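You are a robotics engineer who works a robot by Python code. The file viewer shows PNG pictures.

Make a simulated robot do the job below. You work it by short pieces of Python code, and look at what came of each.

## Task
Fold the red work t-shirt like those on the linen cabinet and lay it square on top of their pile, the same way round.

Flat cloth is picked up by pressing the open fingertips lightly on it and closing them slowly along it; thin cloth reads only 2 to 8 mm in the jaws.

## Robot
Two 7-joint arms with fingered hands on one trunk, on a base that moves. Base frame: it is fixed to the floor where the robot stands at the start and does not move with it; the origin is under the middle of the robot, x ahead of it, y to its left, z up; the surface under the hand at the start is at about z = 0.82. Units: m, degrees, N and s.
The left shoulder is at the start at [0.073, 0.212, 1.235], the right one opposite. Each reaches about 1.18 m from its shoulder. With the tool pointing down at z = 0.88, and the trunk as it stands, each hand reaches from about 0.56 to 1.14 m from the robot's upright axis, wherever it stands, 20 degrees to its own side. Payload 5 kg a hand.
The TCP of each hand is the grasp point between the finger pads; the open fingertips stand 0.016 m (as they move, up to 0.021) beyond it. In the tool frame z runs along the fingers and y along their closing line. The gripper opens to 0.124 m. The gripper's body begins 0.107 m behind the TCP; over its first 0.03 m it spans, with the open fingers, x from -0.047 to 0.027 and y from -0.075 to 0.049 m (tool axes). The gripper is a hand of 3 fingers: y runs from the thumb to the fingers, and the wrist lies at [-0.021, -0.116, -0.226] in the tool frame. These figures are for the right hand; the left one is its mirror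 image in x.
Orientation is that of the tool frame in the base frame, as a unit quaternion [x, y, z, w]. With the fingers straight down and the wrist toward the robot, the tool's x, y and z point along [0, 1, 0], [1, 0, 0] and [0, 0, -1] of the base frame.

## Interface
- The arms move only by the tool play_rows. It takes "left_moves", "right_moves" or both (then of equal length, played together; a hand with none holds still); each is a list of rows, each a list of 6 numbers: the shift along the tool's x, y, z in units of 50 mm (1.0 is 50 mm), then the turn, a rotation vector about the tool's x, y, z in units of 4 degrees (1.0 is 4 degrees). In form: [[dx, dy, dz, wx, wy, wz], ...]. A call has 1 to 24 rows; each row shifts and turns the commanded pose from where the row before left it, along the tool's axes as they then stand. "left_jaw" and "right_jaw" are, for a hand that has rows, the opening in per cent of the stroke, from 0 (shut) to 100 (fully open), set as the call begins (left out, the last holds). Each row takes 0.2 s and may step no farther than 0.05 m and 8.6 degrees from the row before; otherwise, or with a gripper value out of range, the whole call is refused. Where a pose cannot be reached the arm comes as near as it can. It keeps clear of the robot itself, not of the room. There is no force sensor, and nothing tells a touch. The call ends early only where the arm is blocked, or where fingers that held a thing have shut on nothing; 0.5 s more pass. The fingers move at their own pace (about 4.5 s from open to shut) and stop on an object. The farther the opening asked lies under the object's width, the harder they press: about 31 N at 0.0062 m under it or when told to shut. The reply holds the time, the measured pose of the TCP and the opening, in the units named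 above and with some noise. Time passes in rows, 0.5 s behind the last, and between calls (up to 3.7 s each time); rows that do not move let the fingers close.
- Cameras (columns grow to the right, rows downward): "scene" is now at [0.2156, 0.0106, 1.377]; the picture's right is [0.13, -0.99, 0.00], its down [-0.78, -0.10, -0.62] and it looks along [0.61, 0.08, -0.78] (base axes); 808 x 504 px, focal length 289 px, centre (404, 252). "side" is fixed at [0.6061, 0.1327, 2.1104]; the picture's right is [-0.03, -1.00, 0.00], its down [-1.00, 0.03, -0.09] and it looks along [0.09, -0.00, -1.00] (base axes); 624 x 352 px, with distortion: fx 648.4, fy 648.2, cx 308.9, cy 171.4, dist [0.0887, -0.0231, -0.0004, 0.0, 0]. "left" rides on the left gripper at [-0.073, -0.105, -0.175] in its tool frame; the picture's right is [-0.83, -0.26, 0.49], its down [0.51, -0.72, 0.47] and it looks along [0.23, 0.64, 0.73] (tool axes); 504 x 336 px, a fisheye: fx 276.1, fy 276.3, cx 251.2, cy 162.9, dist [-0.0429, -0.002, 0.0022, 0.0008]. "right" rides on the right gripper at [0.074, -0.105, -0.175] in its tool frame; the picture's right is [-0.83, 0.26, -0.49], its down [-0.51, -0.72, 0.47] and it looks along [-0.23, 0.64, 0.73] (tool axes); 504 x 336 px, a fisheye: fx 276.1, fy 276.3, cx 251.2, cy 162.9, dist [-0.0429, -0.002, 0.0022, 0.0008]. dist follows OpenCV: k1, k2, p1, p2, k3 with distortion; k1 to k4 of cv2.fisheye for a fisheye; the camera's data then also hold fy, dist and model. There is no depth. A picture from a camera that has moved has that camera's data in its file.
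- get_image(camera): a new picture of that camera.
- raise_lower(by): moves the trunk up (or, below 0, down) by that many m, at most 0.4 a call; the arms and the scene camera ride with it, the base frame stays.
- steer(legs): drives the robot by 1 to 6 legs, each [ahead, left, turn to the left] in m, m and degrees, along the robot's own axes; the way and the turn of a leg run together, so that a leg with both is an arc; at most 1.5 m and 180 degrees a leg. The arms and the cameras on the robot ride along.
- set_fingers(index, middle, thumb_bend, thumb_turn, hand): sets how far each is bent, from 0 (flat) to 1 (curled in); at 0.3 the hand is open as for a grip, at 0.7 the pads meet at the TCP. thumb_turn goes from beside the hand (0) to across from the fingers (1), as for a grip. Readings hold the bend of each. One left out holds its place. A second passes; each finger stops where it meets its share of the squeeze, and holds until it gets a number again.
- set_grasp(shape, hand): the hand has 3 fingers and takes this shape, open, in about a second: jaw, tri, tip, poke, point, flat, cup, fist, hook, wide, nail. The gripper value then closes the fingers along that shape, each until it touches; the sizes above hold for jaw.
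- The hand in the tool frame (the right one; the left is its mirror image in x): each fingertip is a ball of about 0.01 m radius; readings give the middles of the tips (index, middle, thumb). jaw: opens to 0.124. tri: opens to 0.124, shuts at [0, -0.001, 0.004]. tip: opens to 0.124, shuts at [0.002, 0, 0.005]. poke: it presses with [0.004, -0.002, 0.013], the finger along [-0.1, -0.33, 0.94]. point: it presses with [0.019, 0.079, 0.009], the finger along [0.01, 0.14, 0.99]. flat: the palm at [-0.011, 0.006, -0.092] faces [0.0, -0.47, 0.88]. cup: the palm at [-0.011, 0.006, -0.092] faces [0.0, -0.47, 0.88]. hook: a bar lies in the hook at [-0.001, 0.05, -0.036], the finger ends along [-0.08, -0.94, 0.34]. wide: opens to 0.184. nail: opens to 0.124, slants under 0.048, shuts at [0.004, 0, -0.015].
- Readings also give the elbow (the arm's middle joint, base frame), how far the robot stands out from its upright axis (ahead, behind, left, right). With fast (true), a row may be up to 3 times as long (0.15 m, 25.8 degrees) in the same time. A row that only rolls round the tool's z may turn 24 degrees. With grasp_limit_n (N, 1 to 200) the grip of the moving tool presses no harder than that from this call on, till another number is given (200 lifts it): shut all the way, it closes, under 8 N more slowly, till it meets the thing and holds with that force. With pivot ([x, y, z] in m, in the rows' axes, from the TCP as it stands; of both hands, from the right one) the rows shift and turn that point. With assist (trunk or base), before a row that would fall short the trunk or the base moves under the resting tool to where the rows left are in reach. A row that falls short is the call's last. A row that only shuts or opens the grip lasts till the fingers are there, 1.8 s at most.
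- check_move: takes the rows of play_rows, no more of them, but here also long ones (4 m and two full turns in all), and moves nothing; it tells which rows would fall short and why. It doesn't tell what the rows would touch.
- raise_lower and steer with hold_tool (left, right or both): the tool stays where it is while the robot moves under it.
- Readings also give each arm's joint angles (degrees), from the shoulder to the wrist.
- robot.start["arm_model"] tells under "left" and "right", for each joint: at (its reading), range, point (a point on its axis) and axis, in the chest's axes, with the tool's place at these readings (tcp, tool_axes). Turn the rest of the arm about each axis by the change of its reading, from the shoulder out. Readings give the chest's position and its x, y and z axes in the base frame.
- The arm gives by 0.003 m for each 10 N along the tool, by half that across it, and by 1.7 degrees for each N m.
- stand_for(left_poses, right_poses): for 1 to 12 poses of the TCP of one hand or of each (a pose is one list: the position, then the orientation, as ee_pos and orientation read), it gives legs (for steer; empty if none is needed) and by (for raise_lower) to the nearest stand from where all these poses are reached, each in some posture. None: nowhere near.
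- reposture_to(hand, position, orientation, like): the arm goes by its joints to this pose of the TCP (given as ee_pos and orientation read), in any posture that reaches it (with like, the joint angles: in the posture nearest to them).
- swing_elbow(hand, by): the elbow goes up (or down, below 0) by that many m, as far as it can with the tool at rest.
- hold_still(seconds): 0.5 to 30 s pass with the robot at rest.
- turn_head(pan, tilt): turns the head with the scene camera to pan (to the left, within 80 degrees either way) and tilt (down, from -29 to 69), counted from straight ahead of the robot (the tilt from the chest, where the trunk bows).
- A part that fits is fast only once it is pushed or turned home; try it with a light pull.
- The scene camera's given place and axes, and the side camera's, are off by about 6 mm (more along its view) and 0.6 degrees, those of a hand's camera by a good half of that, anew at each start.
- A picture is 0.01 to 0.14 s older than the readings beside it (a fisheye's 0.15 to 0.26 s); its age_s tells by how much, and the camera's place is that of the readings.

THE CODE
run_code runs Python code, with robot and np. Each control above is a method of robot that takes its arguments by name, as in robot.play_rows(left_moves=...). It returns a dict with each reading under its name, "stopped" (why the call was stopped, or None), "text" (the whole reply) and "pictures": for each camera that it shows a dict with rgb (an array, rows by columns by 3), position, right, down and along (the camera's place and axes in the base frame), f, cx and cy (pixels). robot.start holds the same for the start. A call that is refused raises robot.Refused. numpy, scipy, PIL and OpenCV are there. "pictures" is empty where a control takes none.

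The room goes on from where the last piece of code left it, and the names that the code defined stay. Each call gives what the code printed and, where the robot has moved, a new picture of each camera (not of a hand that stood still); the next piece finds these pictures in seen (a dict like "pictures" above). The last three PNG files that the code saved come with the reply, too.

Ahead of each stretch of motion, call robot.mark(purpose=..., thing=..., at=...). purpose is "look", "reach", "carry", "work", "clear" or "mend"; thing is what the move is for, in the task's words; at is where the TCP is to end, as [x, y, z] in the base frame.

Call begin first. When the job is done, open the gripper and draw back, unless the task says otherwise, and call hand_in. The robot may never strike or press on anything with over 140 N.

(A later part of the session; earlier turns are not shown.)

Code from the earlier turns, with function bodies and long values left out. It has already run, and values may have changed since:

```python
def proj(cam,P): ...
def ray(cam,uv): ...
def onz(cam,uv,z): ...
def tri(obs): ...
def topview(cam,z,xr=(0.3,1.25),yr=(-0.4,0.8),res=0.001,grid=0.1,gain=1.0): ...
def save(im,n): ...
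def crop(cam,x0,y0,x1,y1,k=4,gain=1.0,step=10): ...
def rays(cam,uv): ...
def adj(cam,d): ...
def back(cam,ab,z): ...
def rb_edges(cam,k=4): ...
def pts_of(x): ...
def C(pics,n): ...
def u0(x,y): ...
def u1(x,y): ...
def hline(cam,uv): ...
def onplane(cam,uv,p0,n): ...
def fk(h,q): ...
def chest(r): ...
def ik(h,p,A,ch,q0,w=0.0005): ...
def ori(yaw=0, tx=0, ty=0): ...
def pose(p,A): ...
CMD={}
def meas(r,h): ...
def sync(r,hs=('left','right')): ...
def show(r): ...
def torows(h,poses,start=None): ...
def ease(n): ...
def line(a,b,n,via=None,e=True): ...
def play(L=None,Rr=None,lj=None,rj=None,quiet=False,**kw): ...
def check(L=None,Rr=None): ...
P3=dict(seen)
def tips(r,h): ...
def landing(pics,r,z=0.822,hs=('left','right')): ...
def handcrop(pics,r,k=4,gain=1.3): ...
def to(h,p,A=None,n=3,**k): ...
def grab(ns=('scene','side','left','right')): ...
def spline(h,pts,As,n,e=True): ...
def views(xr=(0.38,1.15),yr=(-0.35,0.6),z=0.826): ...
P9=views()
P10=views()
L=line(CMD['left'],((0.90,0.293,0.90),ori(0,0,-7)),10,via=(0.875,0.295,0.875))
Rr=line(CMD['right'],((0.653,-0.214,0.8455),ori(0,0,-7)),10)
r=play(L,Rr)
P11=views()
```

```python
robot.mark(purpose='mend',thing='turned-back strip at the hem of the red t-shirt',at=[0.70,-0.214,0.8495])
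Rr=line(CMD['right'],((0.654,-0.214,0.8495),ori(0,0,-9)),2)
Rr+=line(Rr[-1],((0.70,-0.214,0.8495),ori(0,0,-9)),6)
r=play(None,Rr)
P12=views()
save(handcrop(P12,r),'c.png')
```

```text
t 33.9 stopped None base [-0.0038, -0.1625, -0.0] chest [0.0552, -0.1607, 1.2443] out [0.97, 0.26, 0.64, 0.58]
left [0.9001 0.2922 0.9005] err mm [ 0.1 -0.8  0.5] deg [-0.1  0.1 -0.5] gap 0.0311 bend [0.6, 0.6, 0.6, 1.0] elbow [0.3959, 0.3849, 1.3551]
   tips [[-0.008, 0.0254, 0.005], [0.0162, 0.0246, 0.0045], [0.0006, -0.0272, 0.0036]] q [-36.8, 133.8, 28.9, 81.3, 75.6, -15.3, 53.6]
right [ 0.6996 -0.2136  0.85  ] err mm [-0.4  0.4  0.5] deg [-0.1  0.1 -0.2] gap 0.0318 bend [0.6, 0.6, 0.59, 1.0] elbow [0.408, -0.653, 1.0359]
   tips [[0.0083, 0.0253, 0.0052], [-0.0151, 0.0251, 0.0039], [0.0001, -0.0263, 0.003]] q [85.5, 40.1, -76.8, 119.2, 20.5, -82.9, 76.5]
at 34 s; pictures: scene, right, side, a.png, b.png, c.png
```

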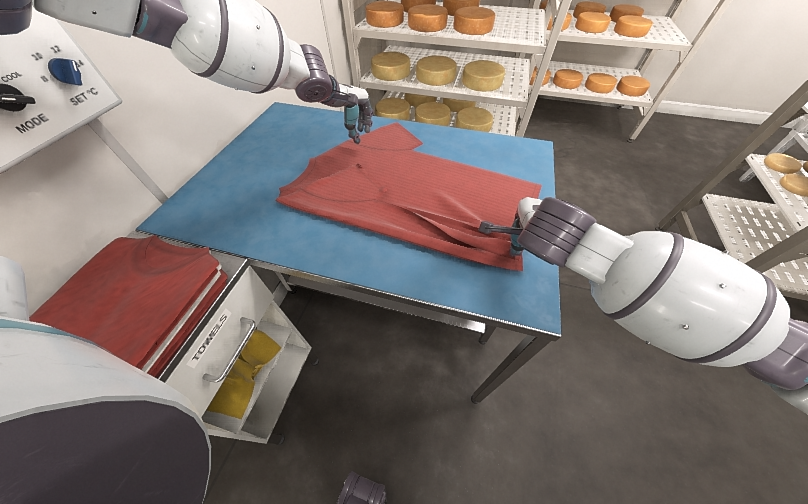

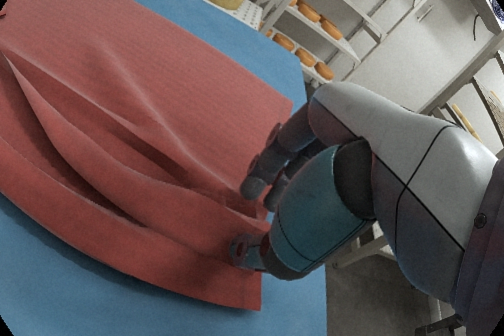

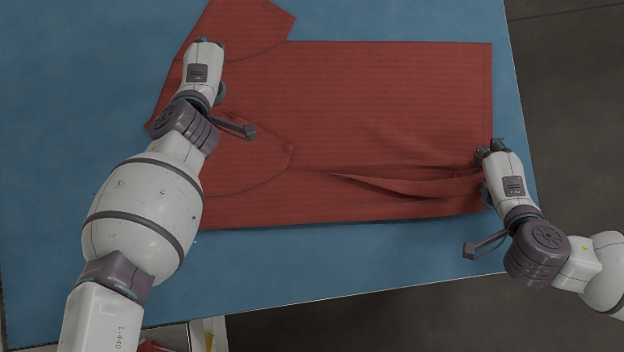

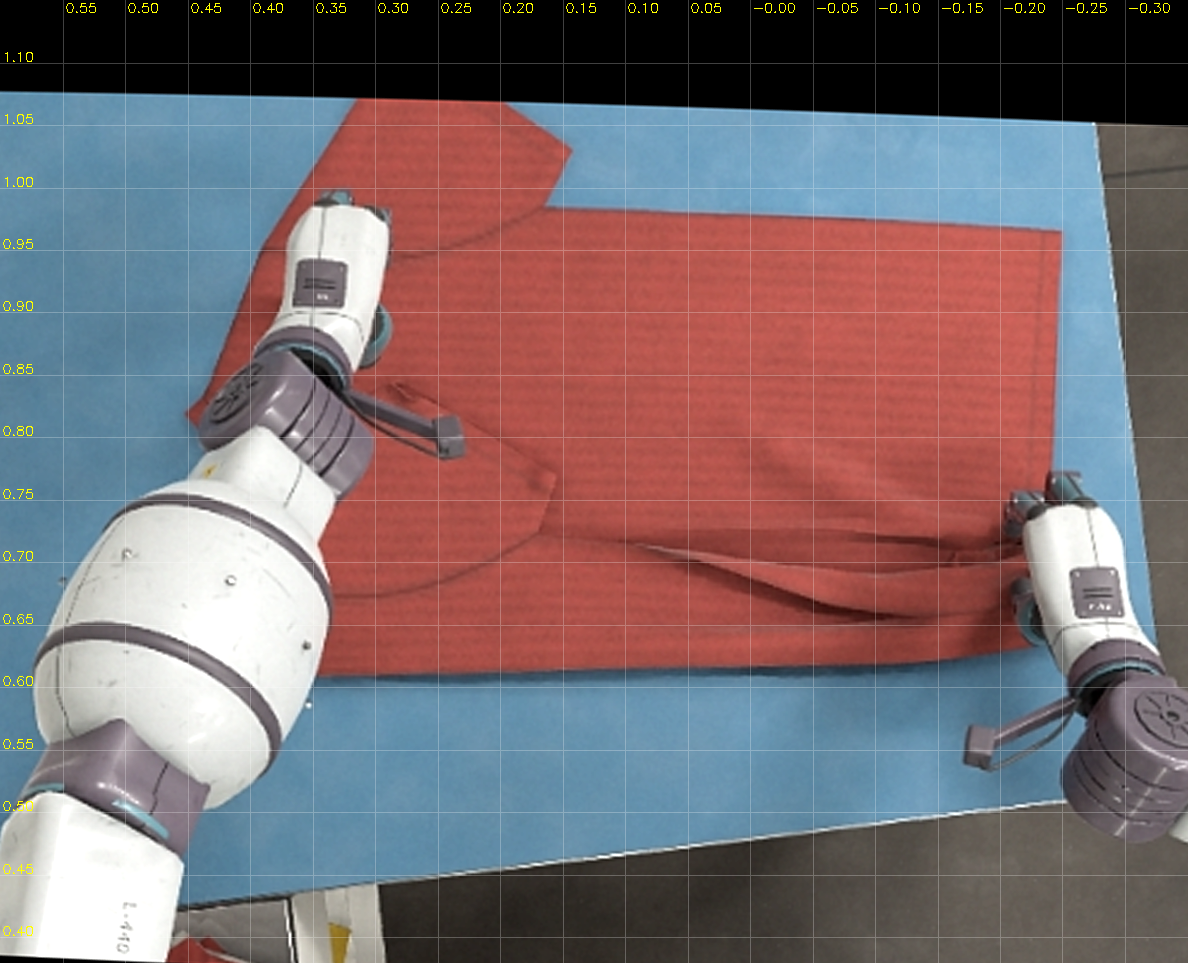

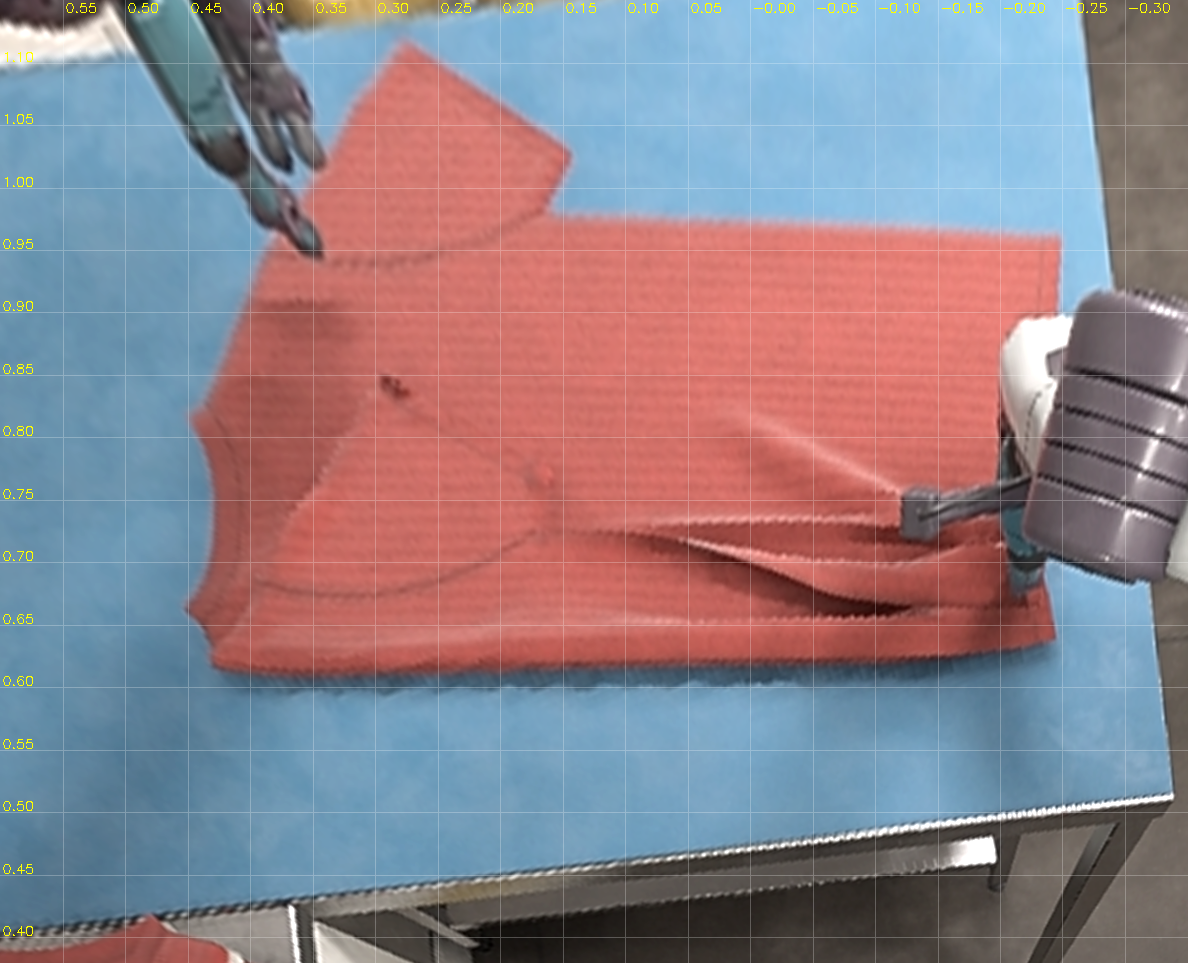

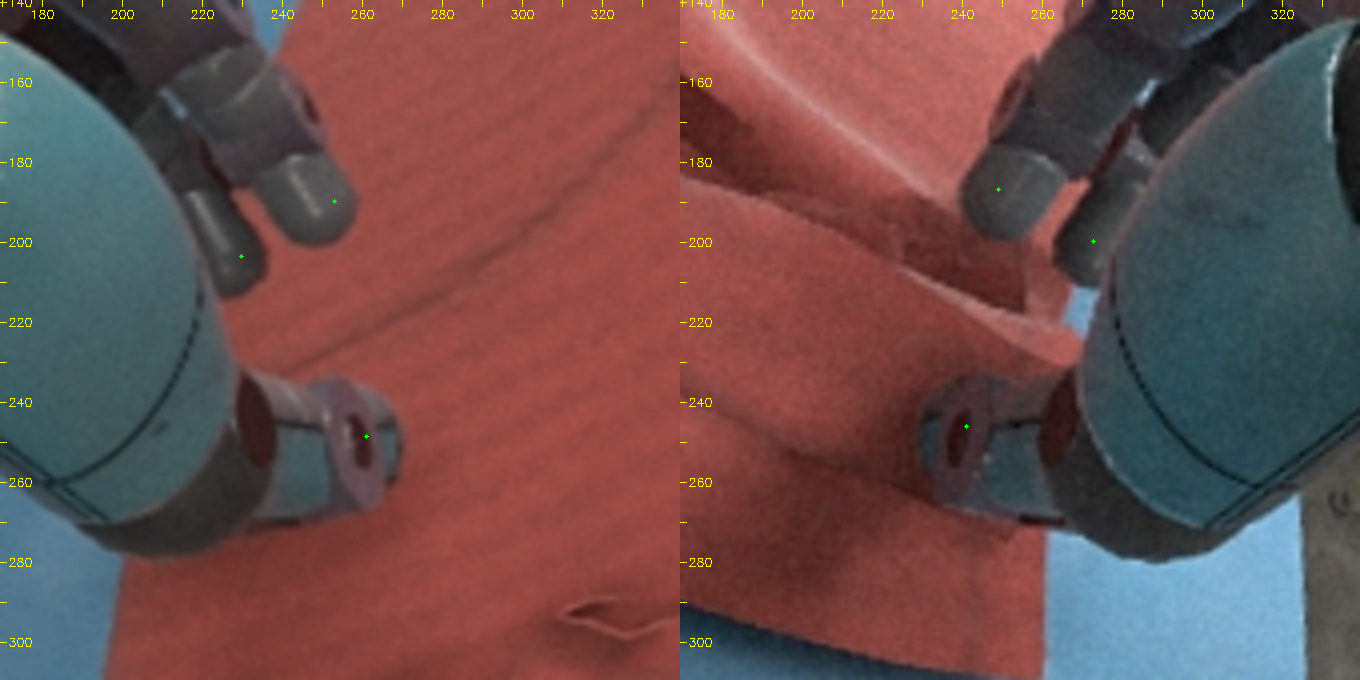

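```python
robot.mark(purpose='mend',thing='hem end of the red t-shirt',at=[0.655,-0.216,0.90])
Rr=line(CMD['right'],((0.695,-0.214,0.846),ori(0,0,-9)),2)
Rr+=line(Rr[-1],((0.651,-0.217,0.846),ori(0,0,-9)),6)
Rr+=line(Rr[-1],((0.68,-0.22,0.91),ori(0,0,-7)),7,via=(0.651,-0.217,0.89))
r=play(None,Rr)
P13=views()
```

```text
t 37.4 stopped None base [-0.0038, -0.1625, -0.0] chest [0.0552, -0.1607, 1.2433] out [0.97, 0.26, 0.64, 0.59]
left [0.9001 0.2922 0.9005] err mm [ 0.1 -0.8  0.5] deg [-0.1  0.1 -0.5] gap 0.0311 bend [0.6, 0.6, 0.6, 1.0] elbow [0.3952, 0.3848, 1.3549]
   tips [[-0.008, 0.0254, 0.005], [0.0162, 0.0246, 0.0045], [0.0006, -0.0272, 0.0036]] q [-36.7, 133.8, 28.9, 81.3, 75.7, -15.4, 53.5]
right [ 0.6796 -0.2199  0.9102] err mm [-0.4  0.1  0.2] deg [-0.1 -0.1 -0.1] gap 0.0322 bend [0.6, 0.6, 0.6, 1.0] elbow [0.4141, -0.662, 1.06]
   tips [[0.0083, 0.0253, 0.0052], [-0.0151, 0.0251, 0.0039], [0.0001, -0.0263, 0.003]] q [89.0, 41.4, -73.2, 124.2, 27.8, -88.6, 75.1]
at 37 s; pictures: scene, right, side, a.png, b.png
```

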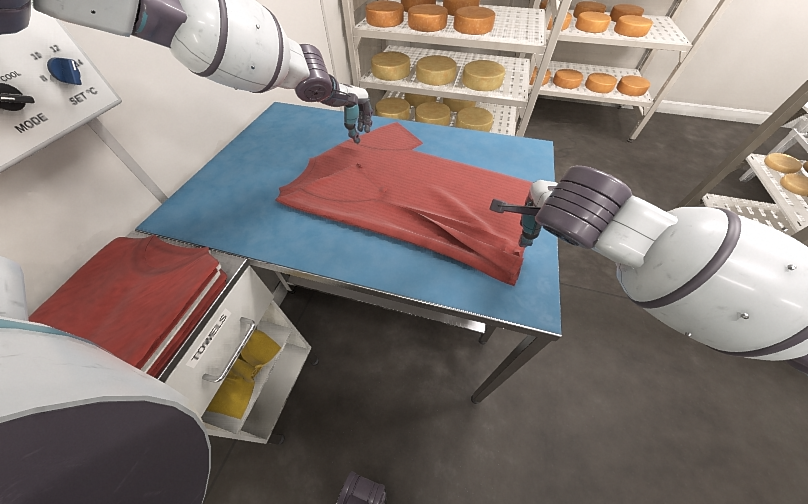

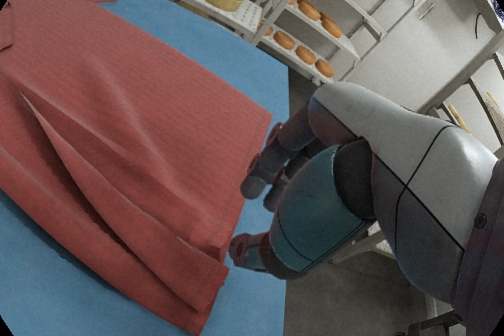

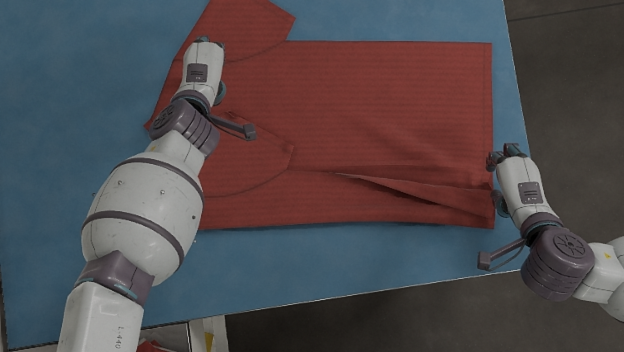

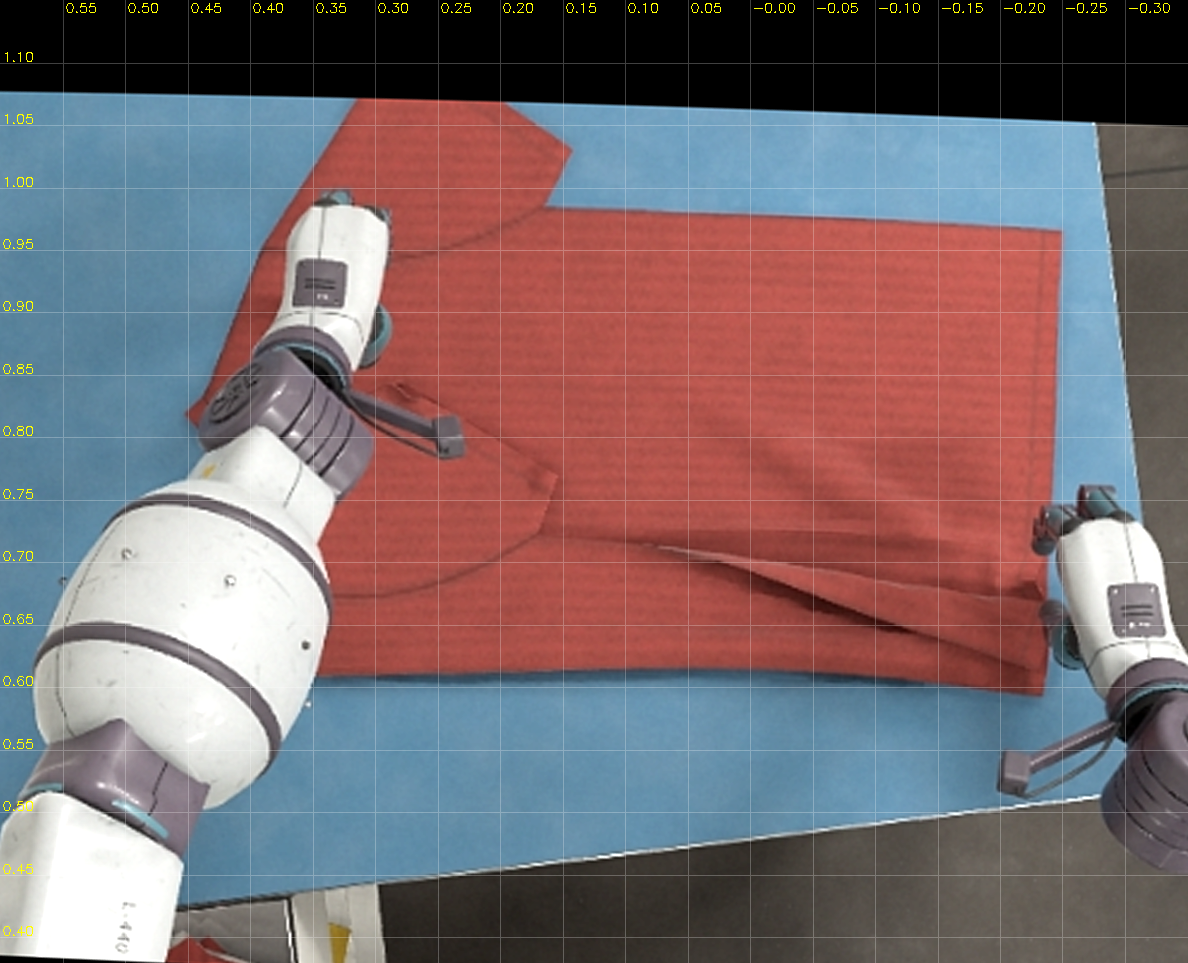

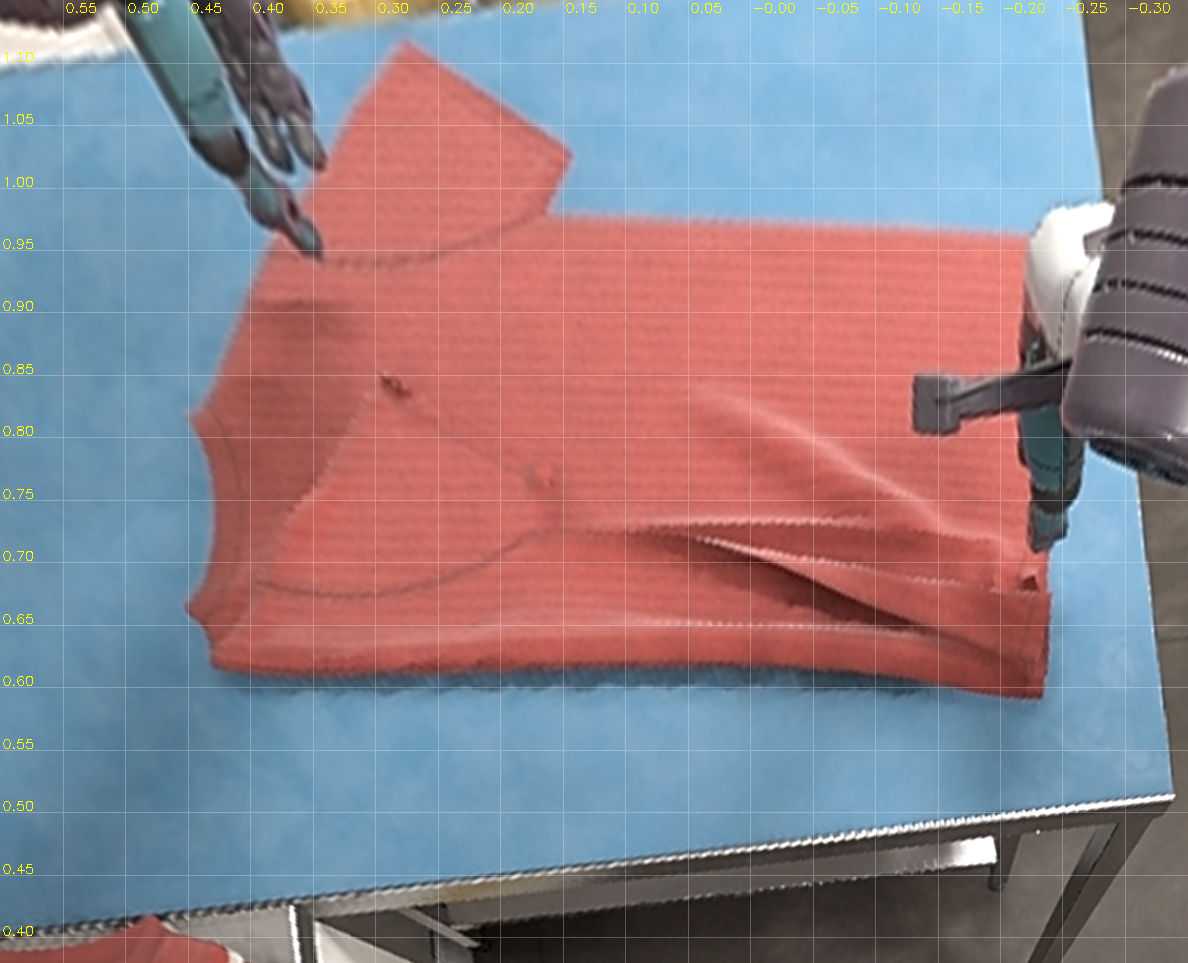

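```python
A=ori(0,0,-18);TH=np.array([0,-0.042,0.003])
def thumb_at(p,A): return np.array(p)-A@TH
robot.mark(purpose='mend',thing='turned-back strip of the red t-shirt',at=[float(v) for v in thumb_at((0.668,0.035,0.851),A)])
Rr=spline('right',[thumb_at((0.655,-0.09,0.925),A),thumb_at((0.662,0.02,0.90),A),thumb_at((0.668,0.035,0.851),A)],[ori(0,0,-12),A,A],12)
check(None,Rr)
r=play(None,Rr,rj=50)
P14=views()
save(handcrop(P14,r),'c.png')
```

```text
every row is in reach
right fingertips at the last pose, as now bent (base frame): [[0.732, 0.044, 0.87], [0.732, 0.019, 0.871], [0.683, 0.035, 0.856]]
t 40.2 stopped None base [-0.0038, -0.1625, -0.0] chest [0.0552, -0.1609, 1.2442] out [0.97, 0.26, 0.64, 0.33]
left [0.9003 0.2924 0.9003] err mm [ 0.3 -0.6  0.3] deg [-0.1  0.1 -0.5] gap 0.0311 bend [0.6, 0.6, 0.6, 1.0] elbow [0.3961, 0.385, 1.3549]
   tips [[-0.008, 0.0254, 0.005], [0.0162, 0.0246, 0.0045], [0.0006, -0.0272, 0.0036]] q [-36.9, 133.9, 28.9, 81.2, 75.6, -15.3, 53.5]
right [0.7068 0.0356 0.8674] err mm [-0.2  0.6  0.6] deg [0.1 0.1 0.1] gap 0.0616 bend [0.5, 0.5, 0.51, 1.0] elbow [0.4958, -0.427, 1.0154]
   tips [[0.0084, 0.0413, 0.0056], [-0.0159, 0.0411, 0.0048], [0.0005, -0.0422, 0.0042]] q [89.5, 10.9, -84.3, 103.8, 8.2, -93.5, 85.0]
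at 40 s; pictures: scene, right, side, a.png, b.png, c.png
```

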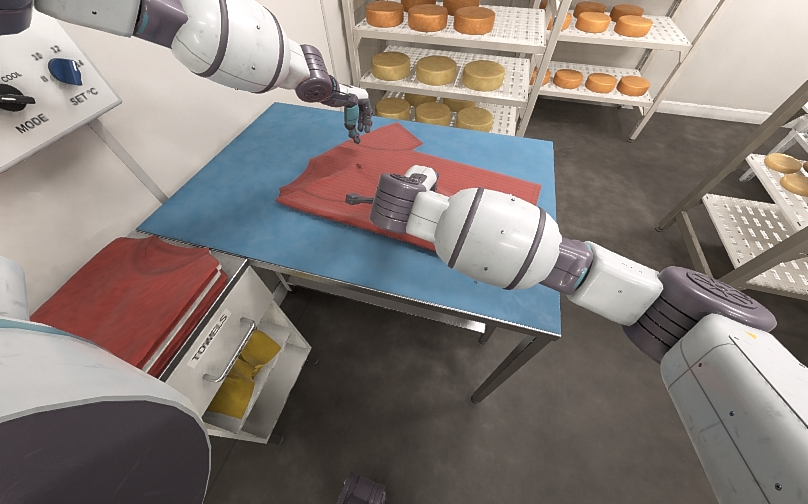

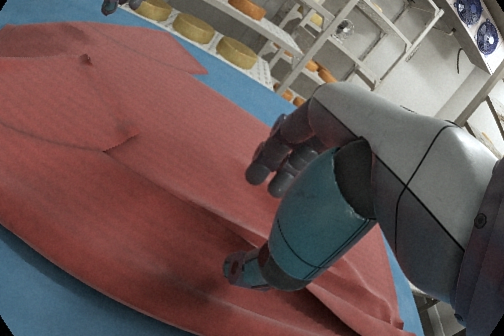

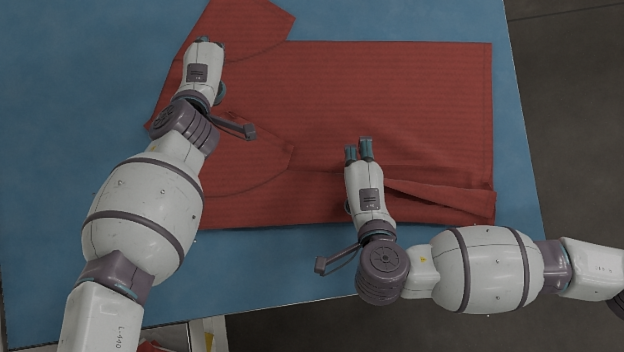

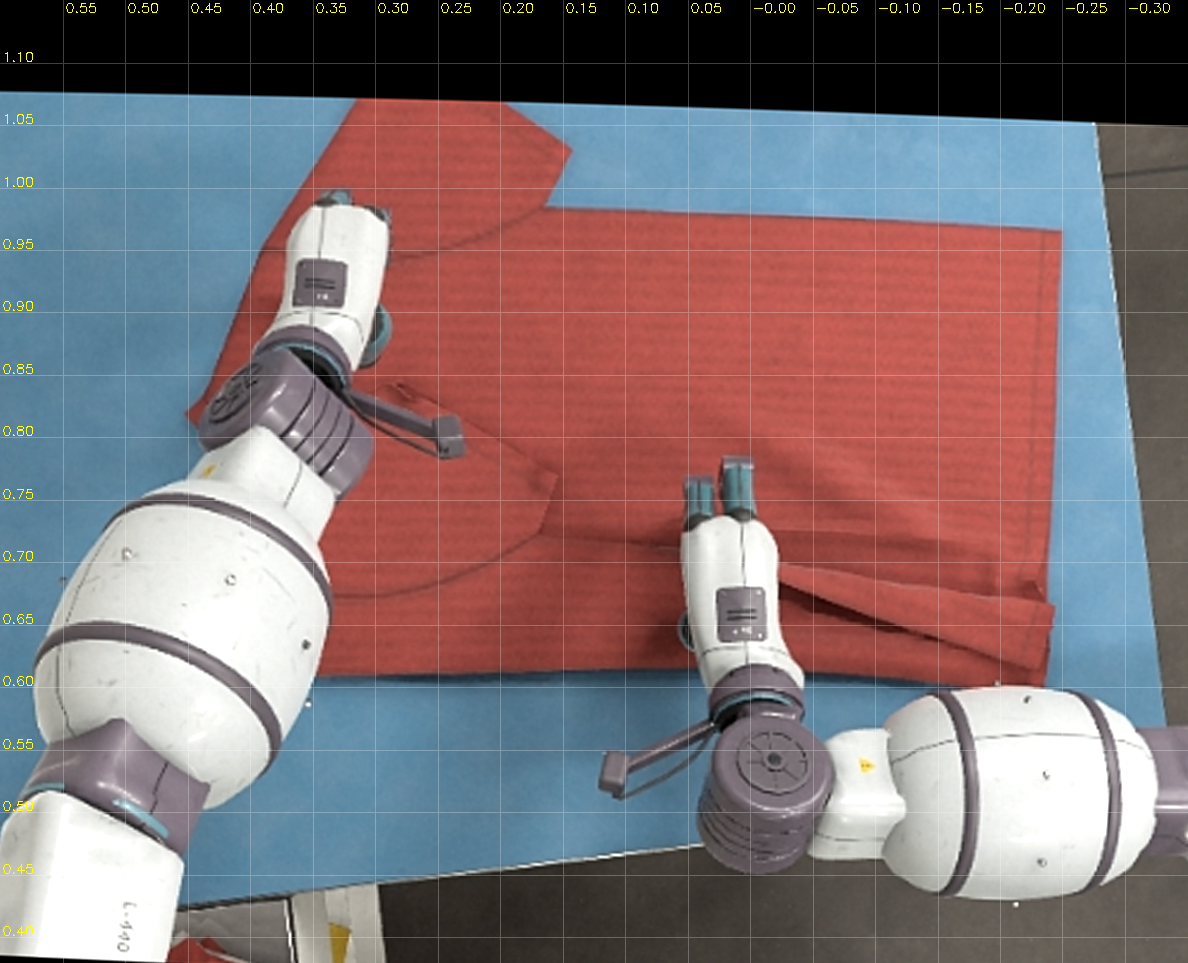

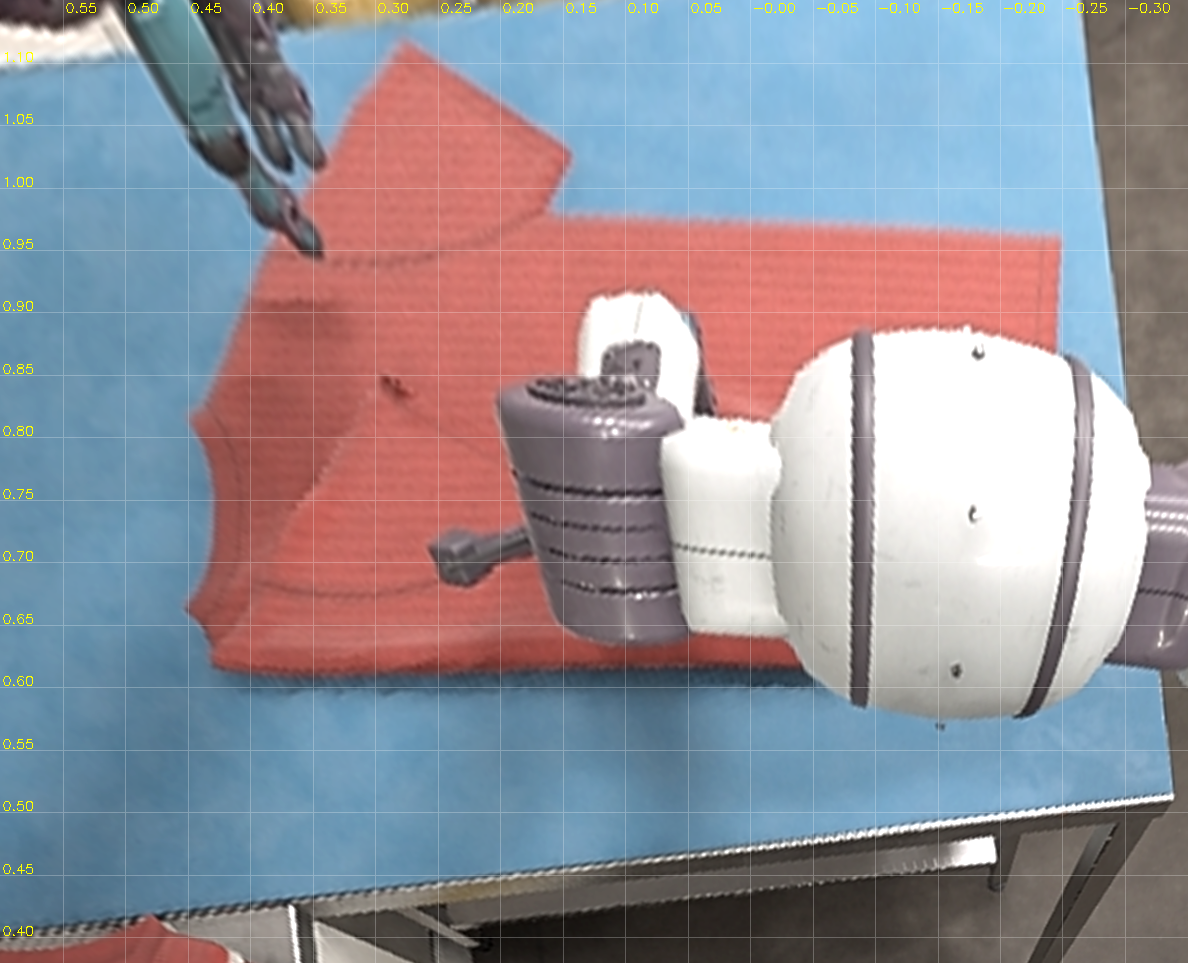

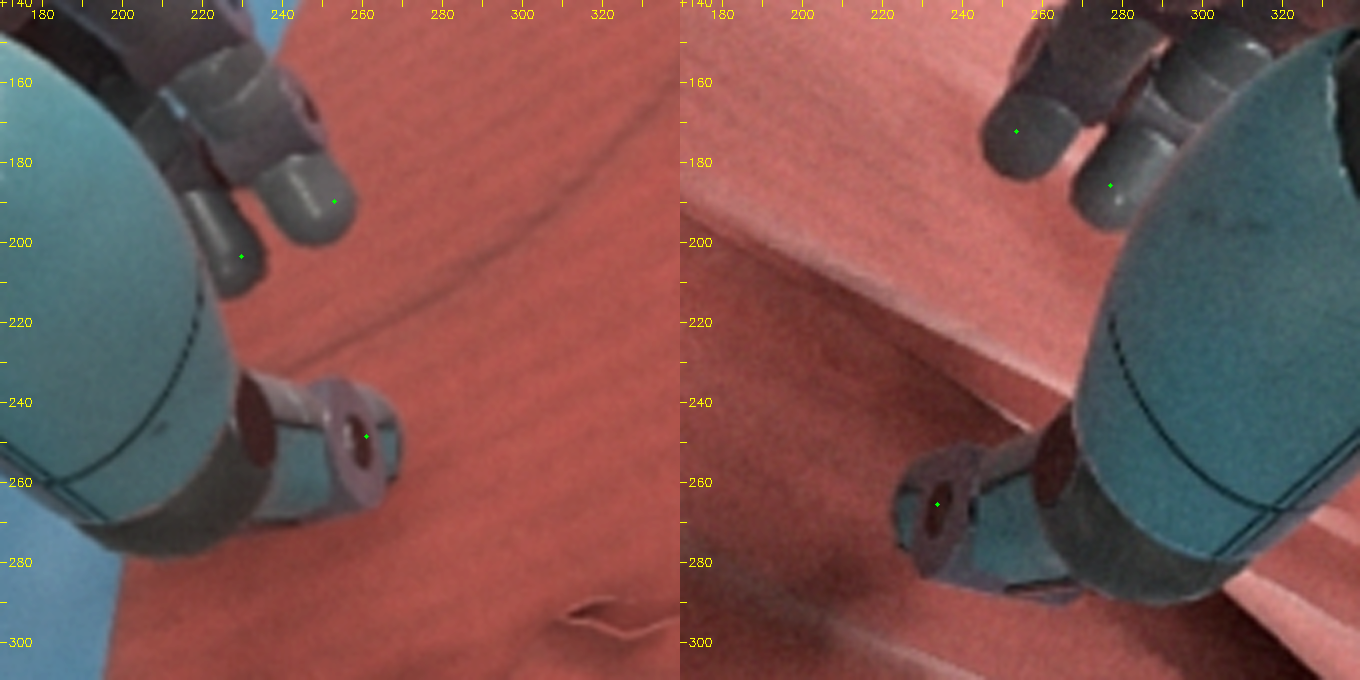

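```python
robot.mark(purpose='mend',thing='turned-back strip of the red t-shirt',at=[float(v) for v in thumb_at((0.691,-0.13,0.848),A)])
Rr=spline('right',[thumb_at(p,A) for p in [(0.688,0.0,0.847),(0.694,-0.04,0.847),(0.694,-0.085,0.847),(0.691,-0.13,0.847)]],[A]*4,12)
r=play(None,Rr)
P15=views()
save(handcrop(P15,r),'c.png')
```

```text
t 43.0 stopped None base [-0.0038, -0.1625, -0.0] chest [0.0551, -0.1611, 1.2438] out [0.97, 0.26, 0.64, 0.5]
left [0.9001 0.2922 0.9004] err mm [ 0.1 -0.8  0.4] deg [-0.1  0.1 -0.5] gap 0.0311 bend [0.6, 0.6, 0.6, 1.0] elbow [0.3961, 0.385, 1.3549]
   tips [[-0.008, 0.0254, 0.005], [0.0162, 0.0246, 0.0045], [0.0006, -0.0272, 0.0036]] q [-36.8, 133.8, 28.9, 81.2, 75.7, -15.3, 53.5]
right [ 0.7294 -0.1303  0.8631] err mm [-0.6 -0.3  0.3] deg [0.3 0.1 0.1] gap 0.0616 bend [0.5, 0.5, 0.51, 1.0] elbow [0.4529, -0.5852, 1.0331]
   tips [[0.0084, 0.0413, 0.0056], [-0.0159, 0.0411, 0.0048], [0.0005, -0.0422, 0.0042]] q [89.0, 30.6, -82.6, 114.5, 10.3, -84.7, 82.8]
at 43 s; pictures: scene, right, side, a.png, b.png, c.png
```

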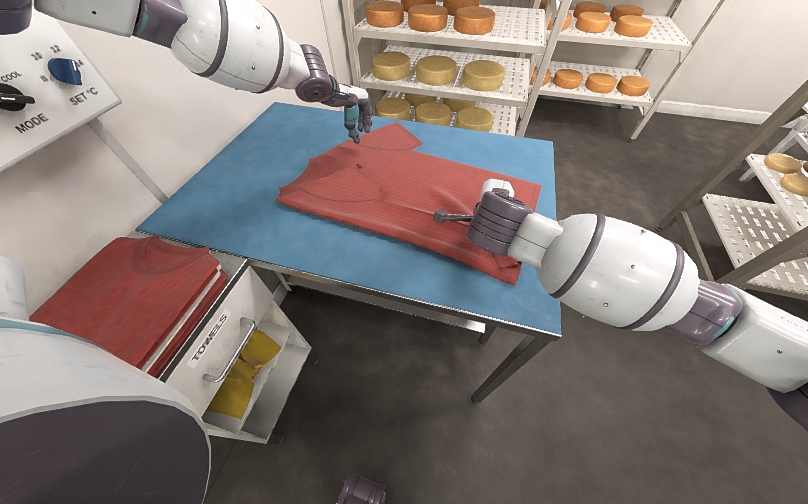

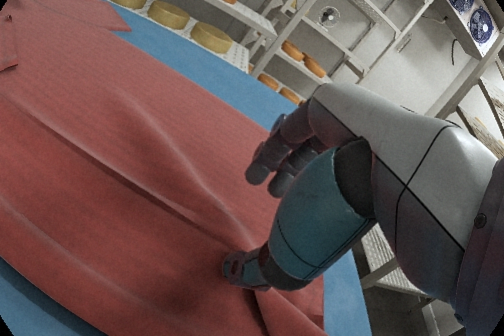

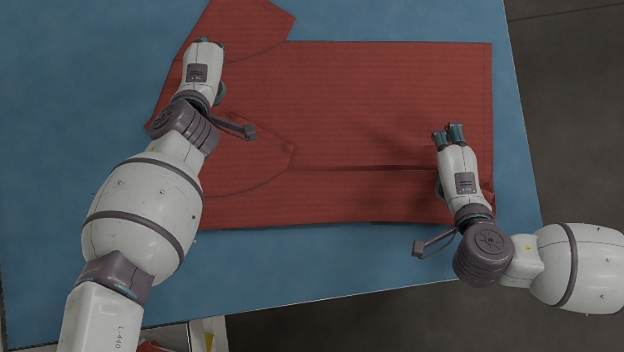

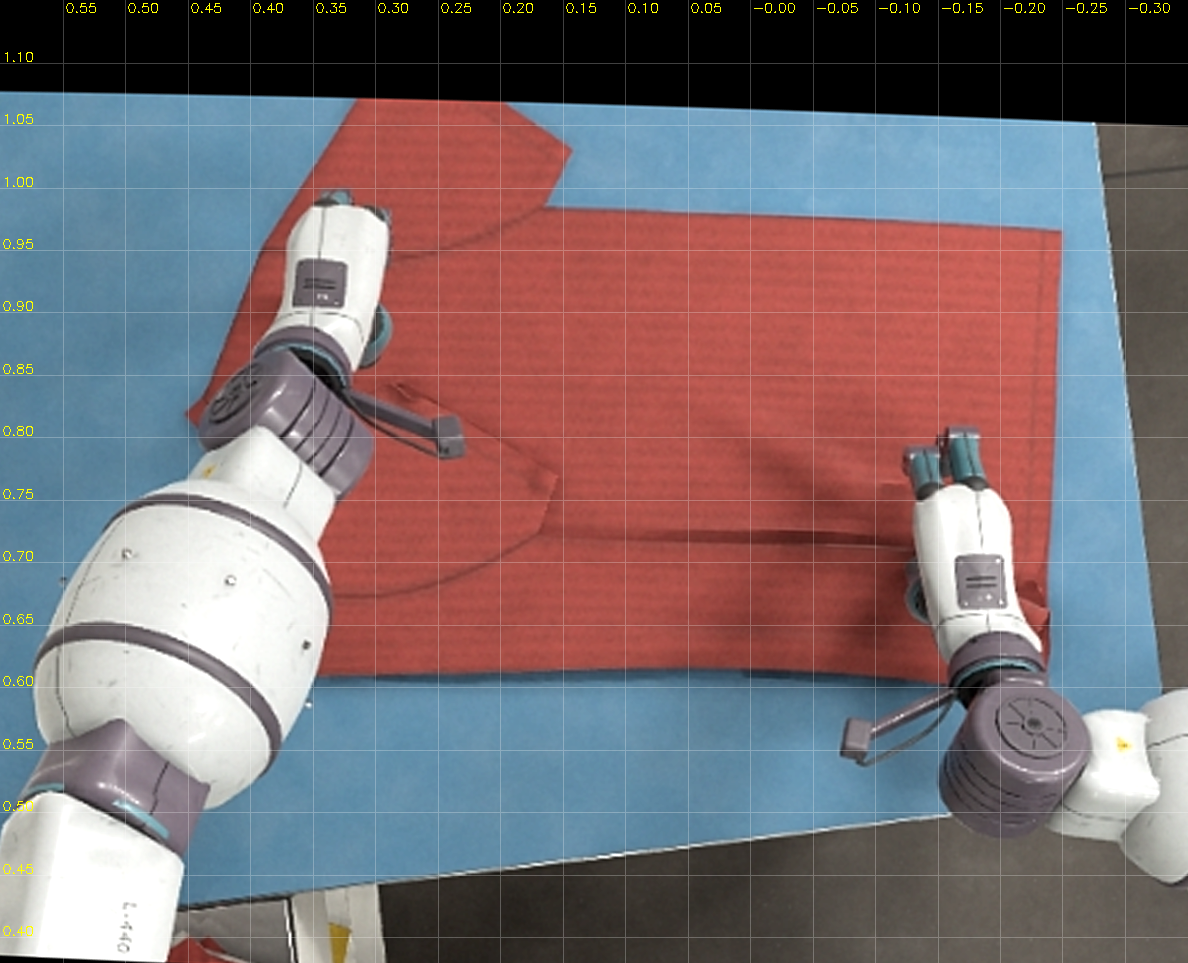

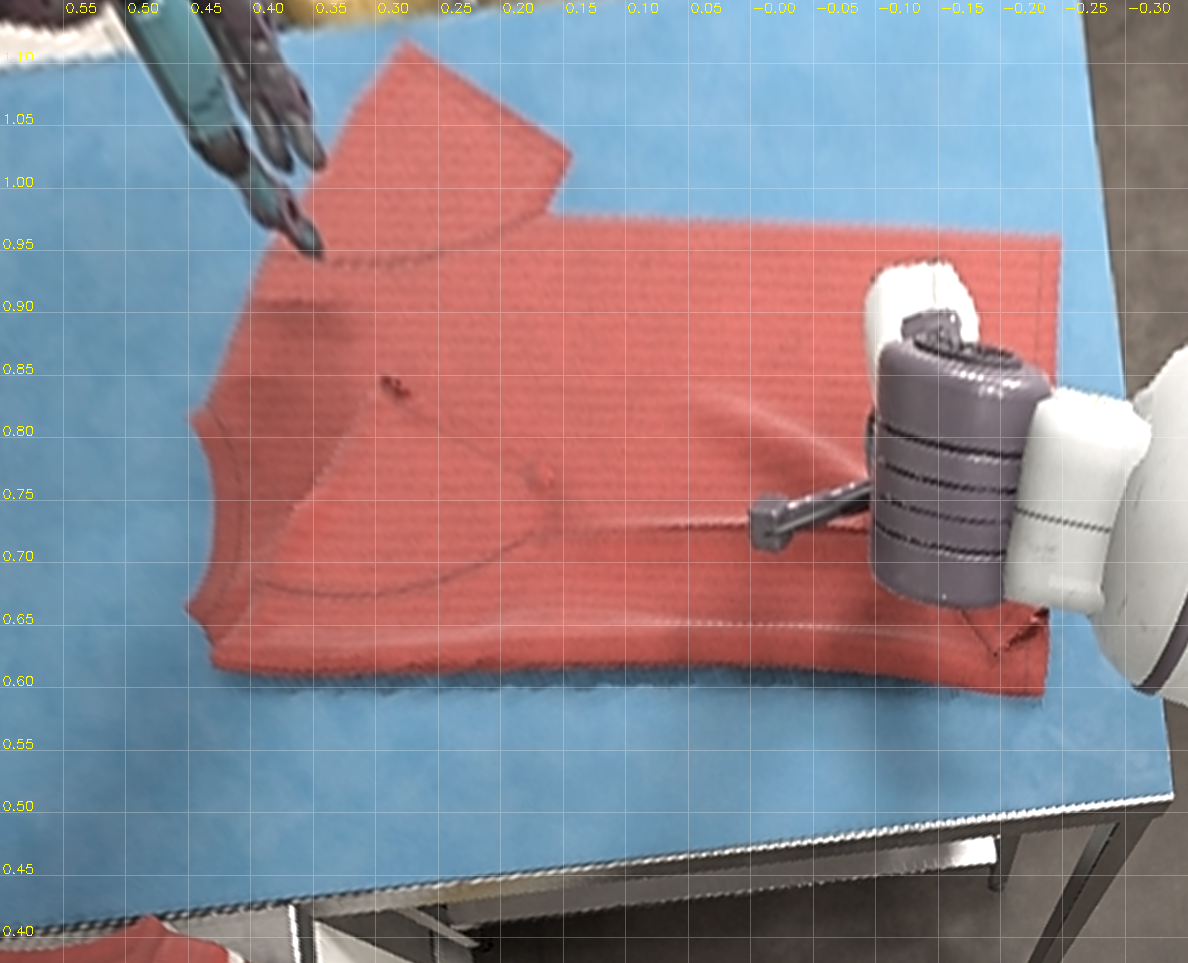

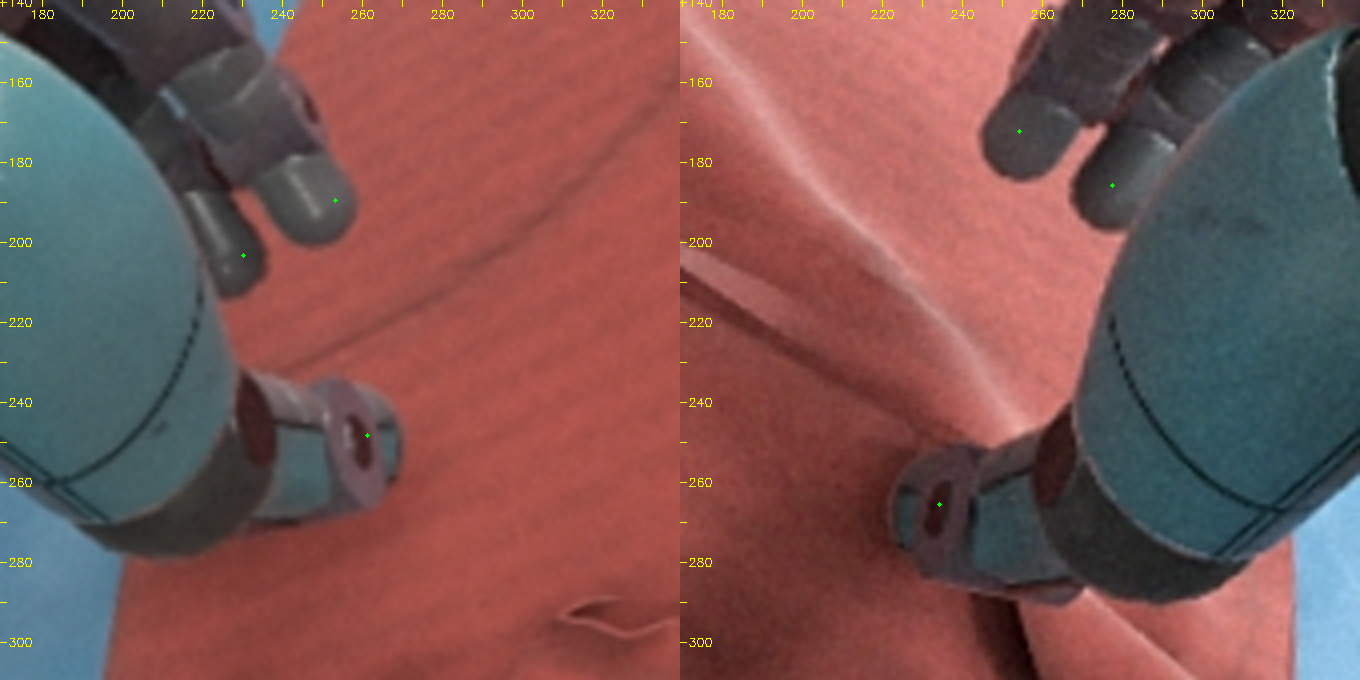

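```python
robot.mark(purpose='mend',thing='turned-back strip of the red t-shirt',at=[0.775,-0.27,0.91])
Rr=spline('right',[thumb_at(p,A) for p in [(0.687,-0.17,0.848),(0.688,-0.21,0.850),(0.697,-0.245,0.855),(0.735,-0.27,0.895)]],[A]*4,13)
r=play(None,Rr)
P16=views()
s3=C(P3,'scene')
save(crop(P3['scene'],20,210,280,400,5,1.4),'c.png')
```

```text
t 46.4 stopped None base [-0.0038, -0.1625, -0.0] chest [0.0554, -0.1606, 1.2433] out [0.97, 0.26, 0.64, 0.62]
left [0.9003 0.2924 0.9002] err mm [ 0.3 -0.6  0.2] deg [-0.1  0.1 -0.5] gap 0.0311 bend [0.6, 0.6, 0.6, 1.0] elbow [0.3949, 0.385, 1.355]
   tips [[-0.008, 0.0254, 0.005], [0.0162, 0.0246, 0.0045], [0.0006, -0.0272, 0.0036]] q [-36.7, 133.8, 28.8, 81.3, 75.7, -15.4, 53.4]
right [ 0.774  -0.2699  0.9117] err mm [-0.   0.1  0.9] deg [0.1 0.1 0.1] gap 0.0616 bend [0.5, 0.5, 0.51, 1.0] elbow [0.4032, -0.6918, 1.0941]
   tips [[0.0084, 0.0413, 0.0056], [-0.0159, 0.0411, 0.0048], [0.0005, -0.0422, 0.0042]] q [93.5, 46.1, -79.5, 116.5, 19.3, -73.1, 76.8]
at 46 s; pictures: scene, right, side, a.png, b.png, c.png
```

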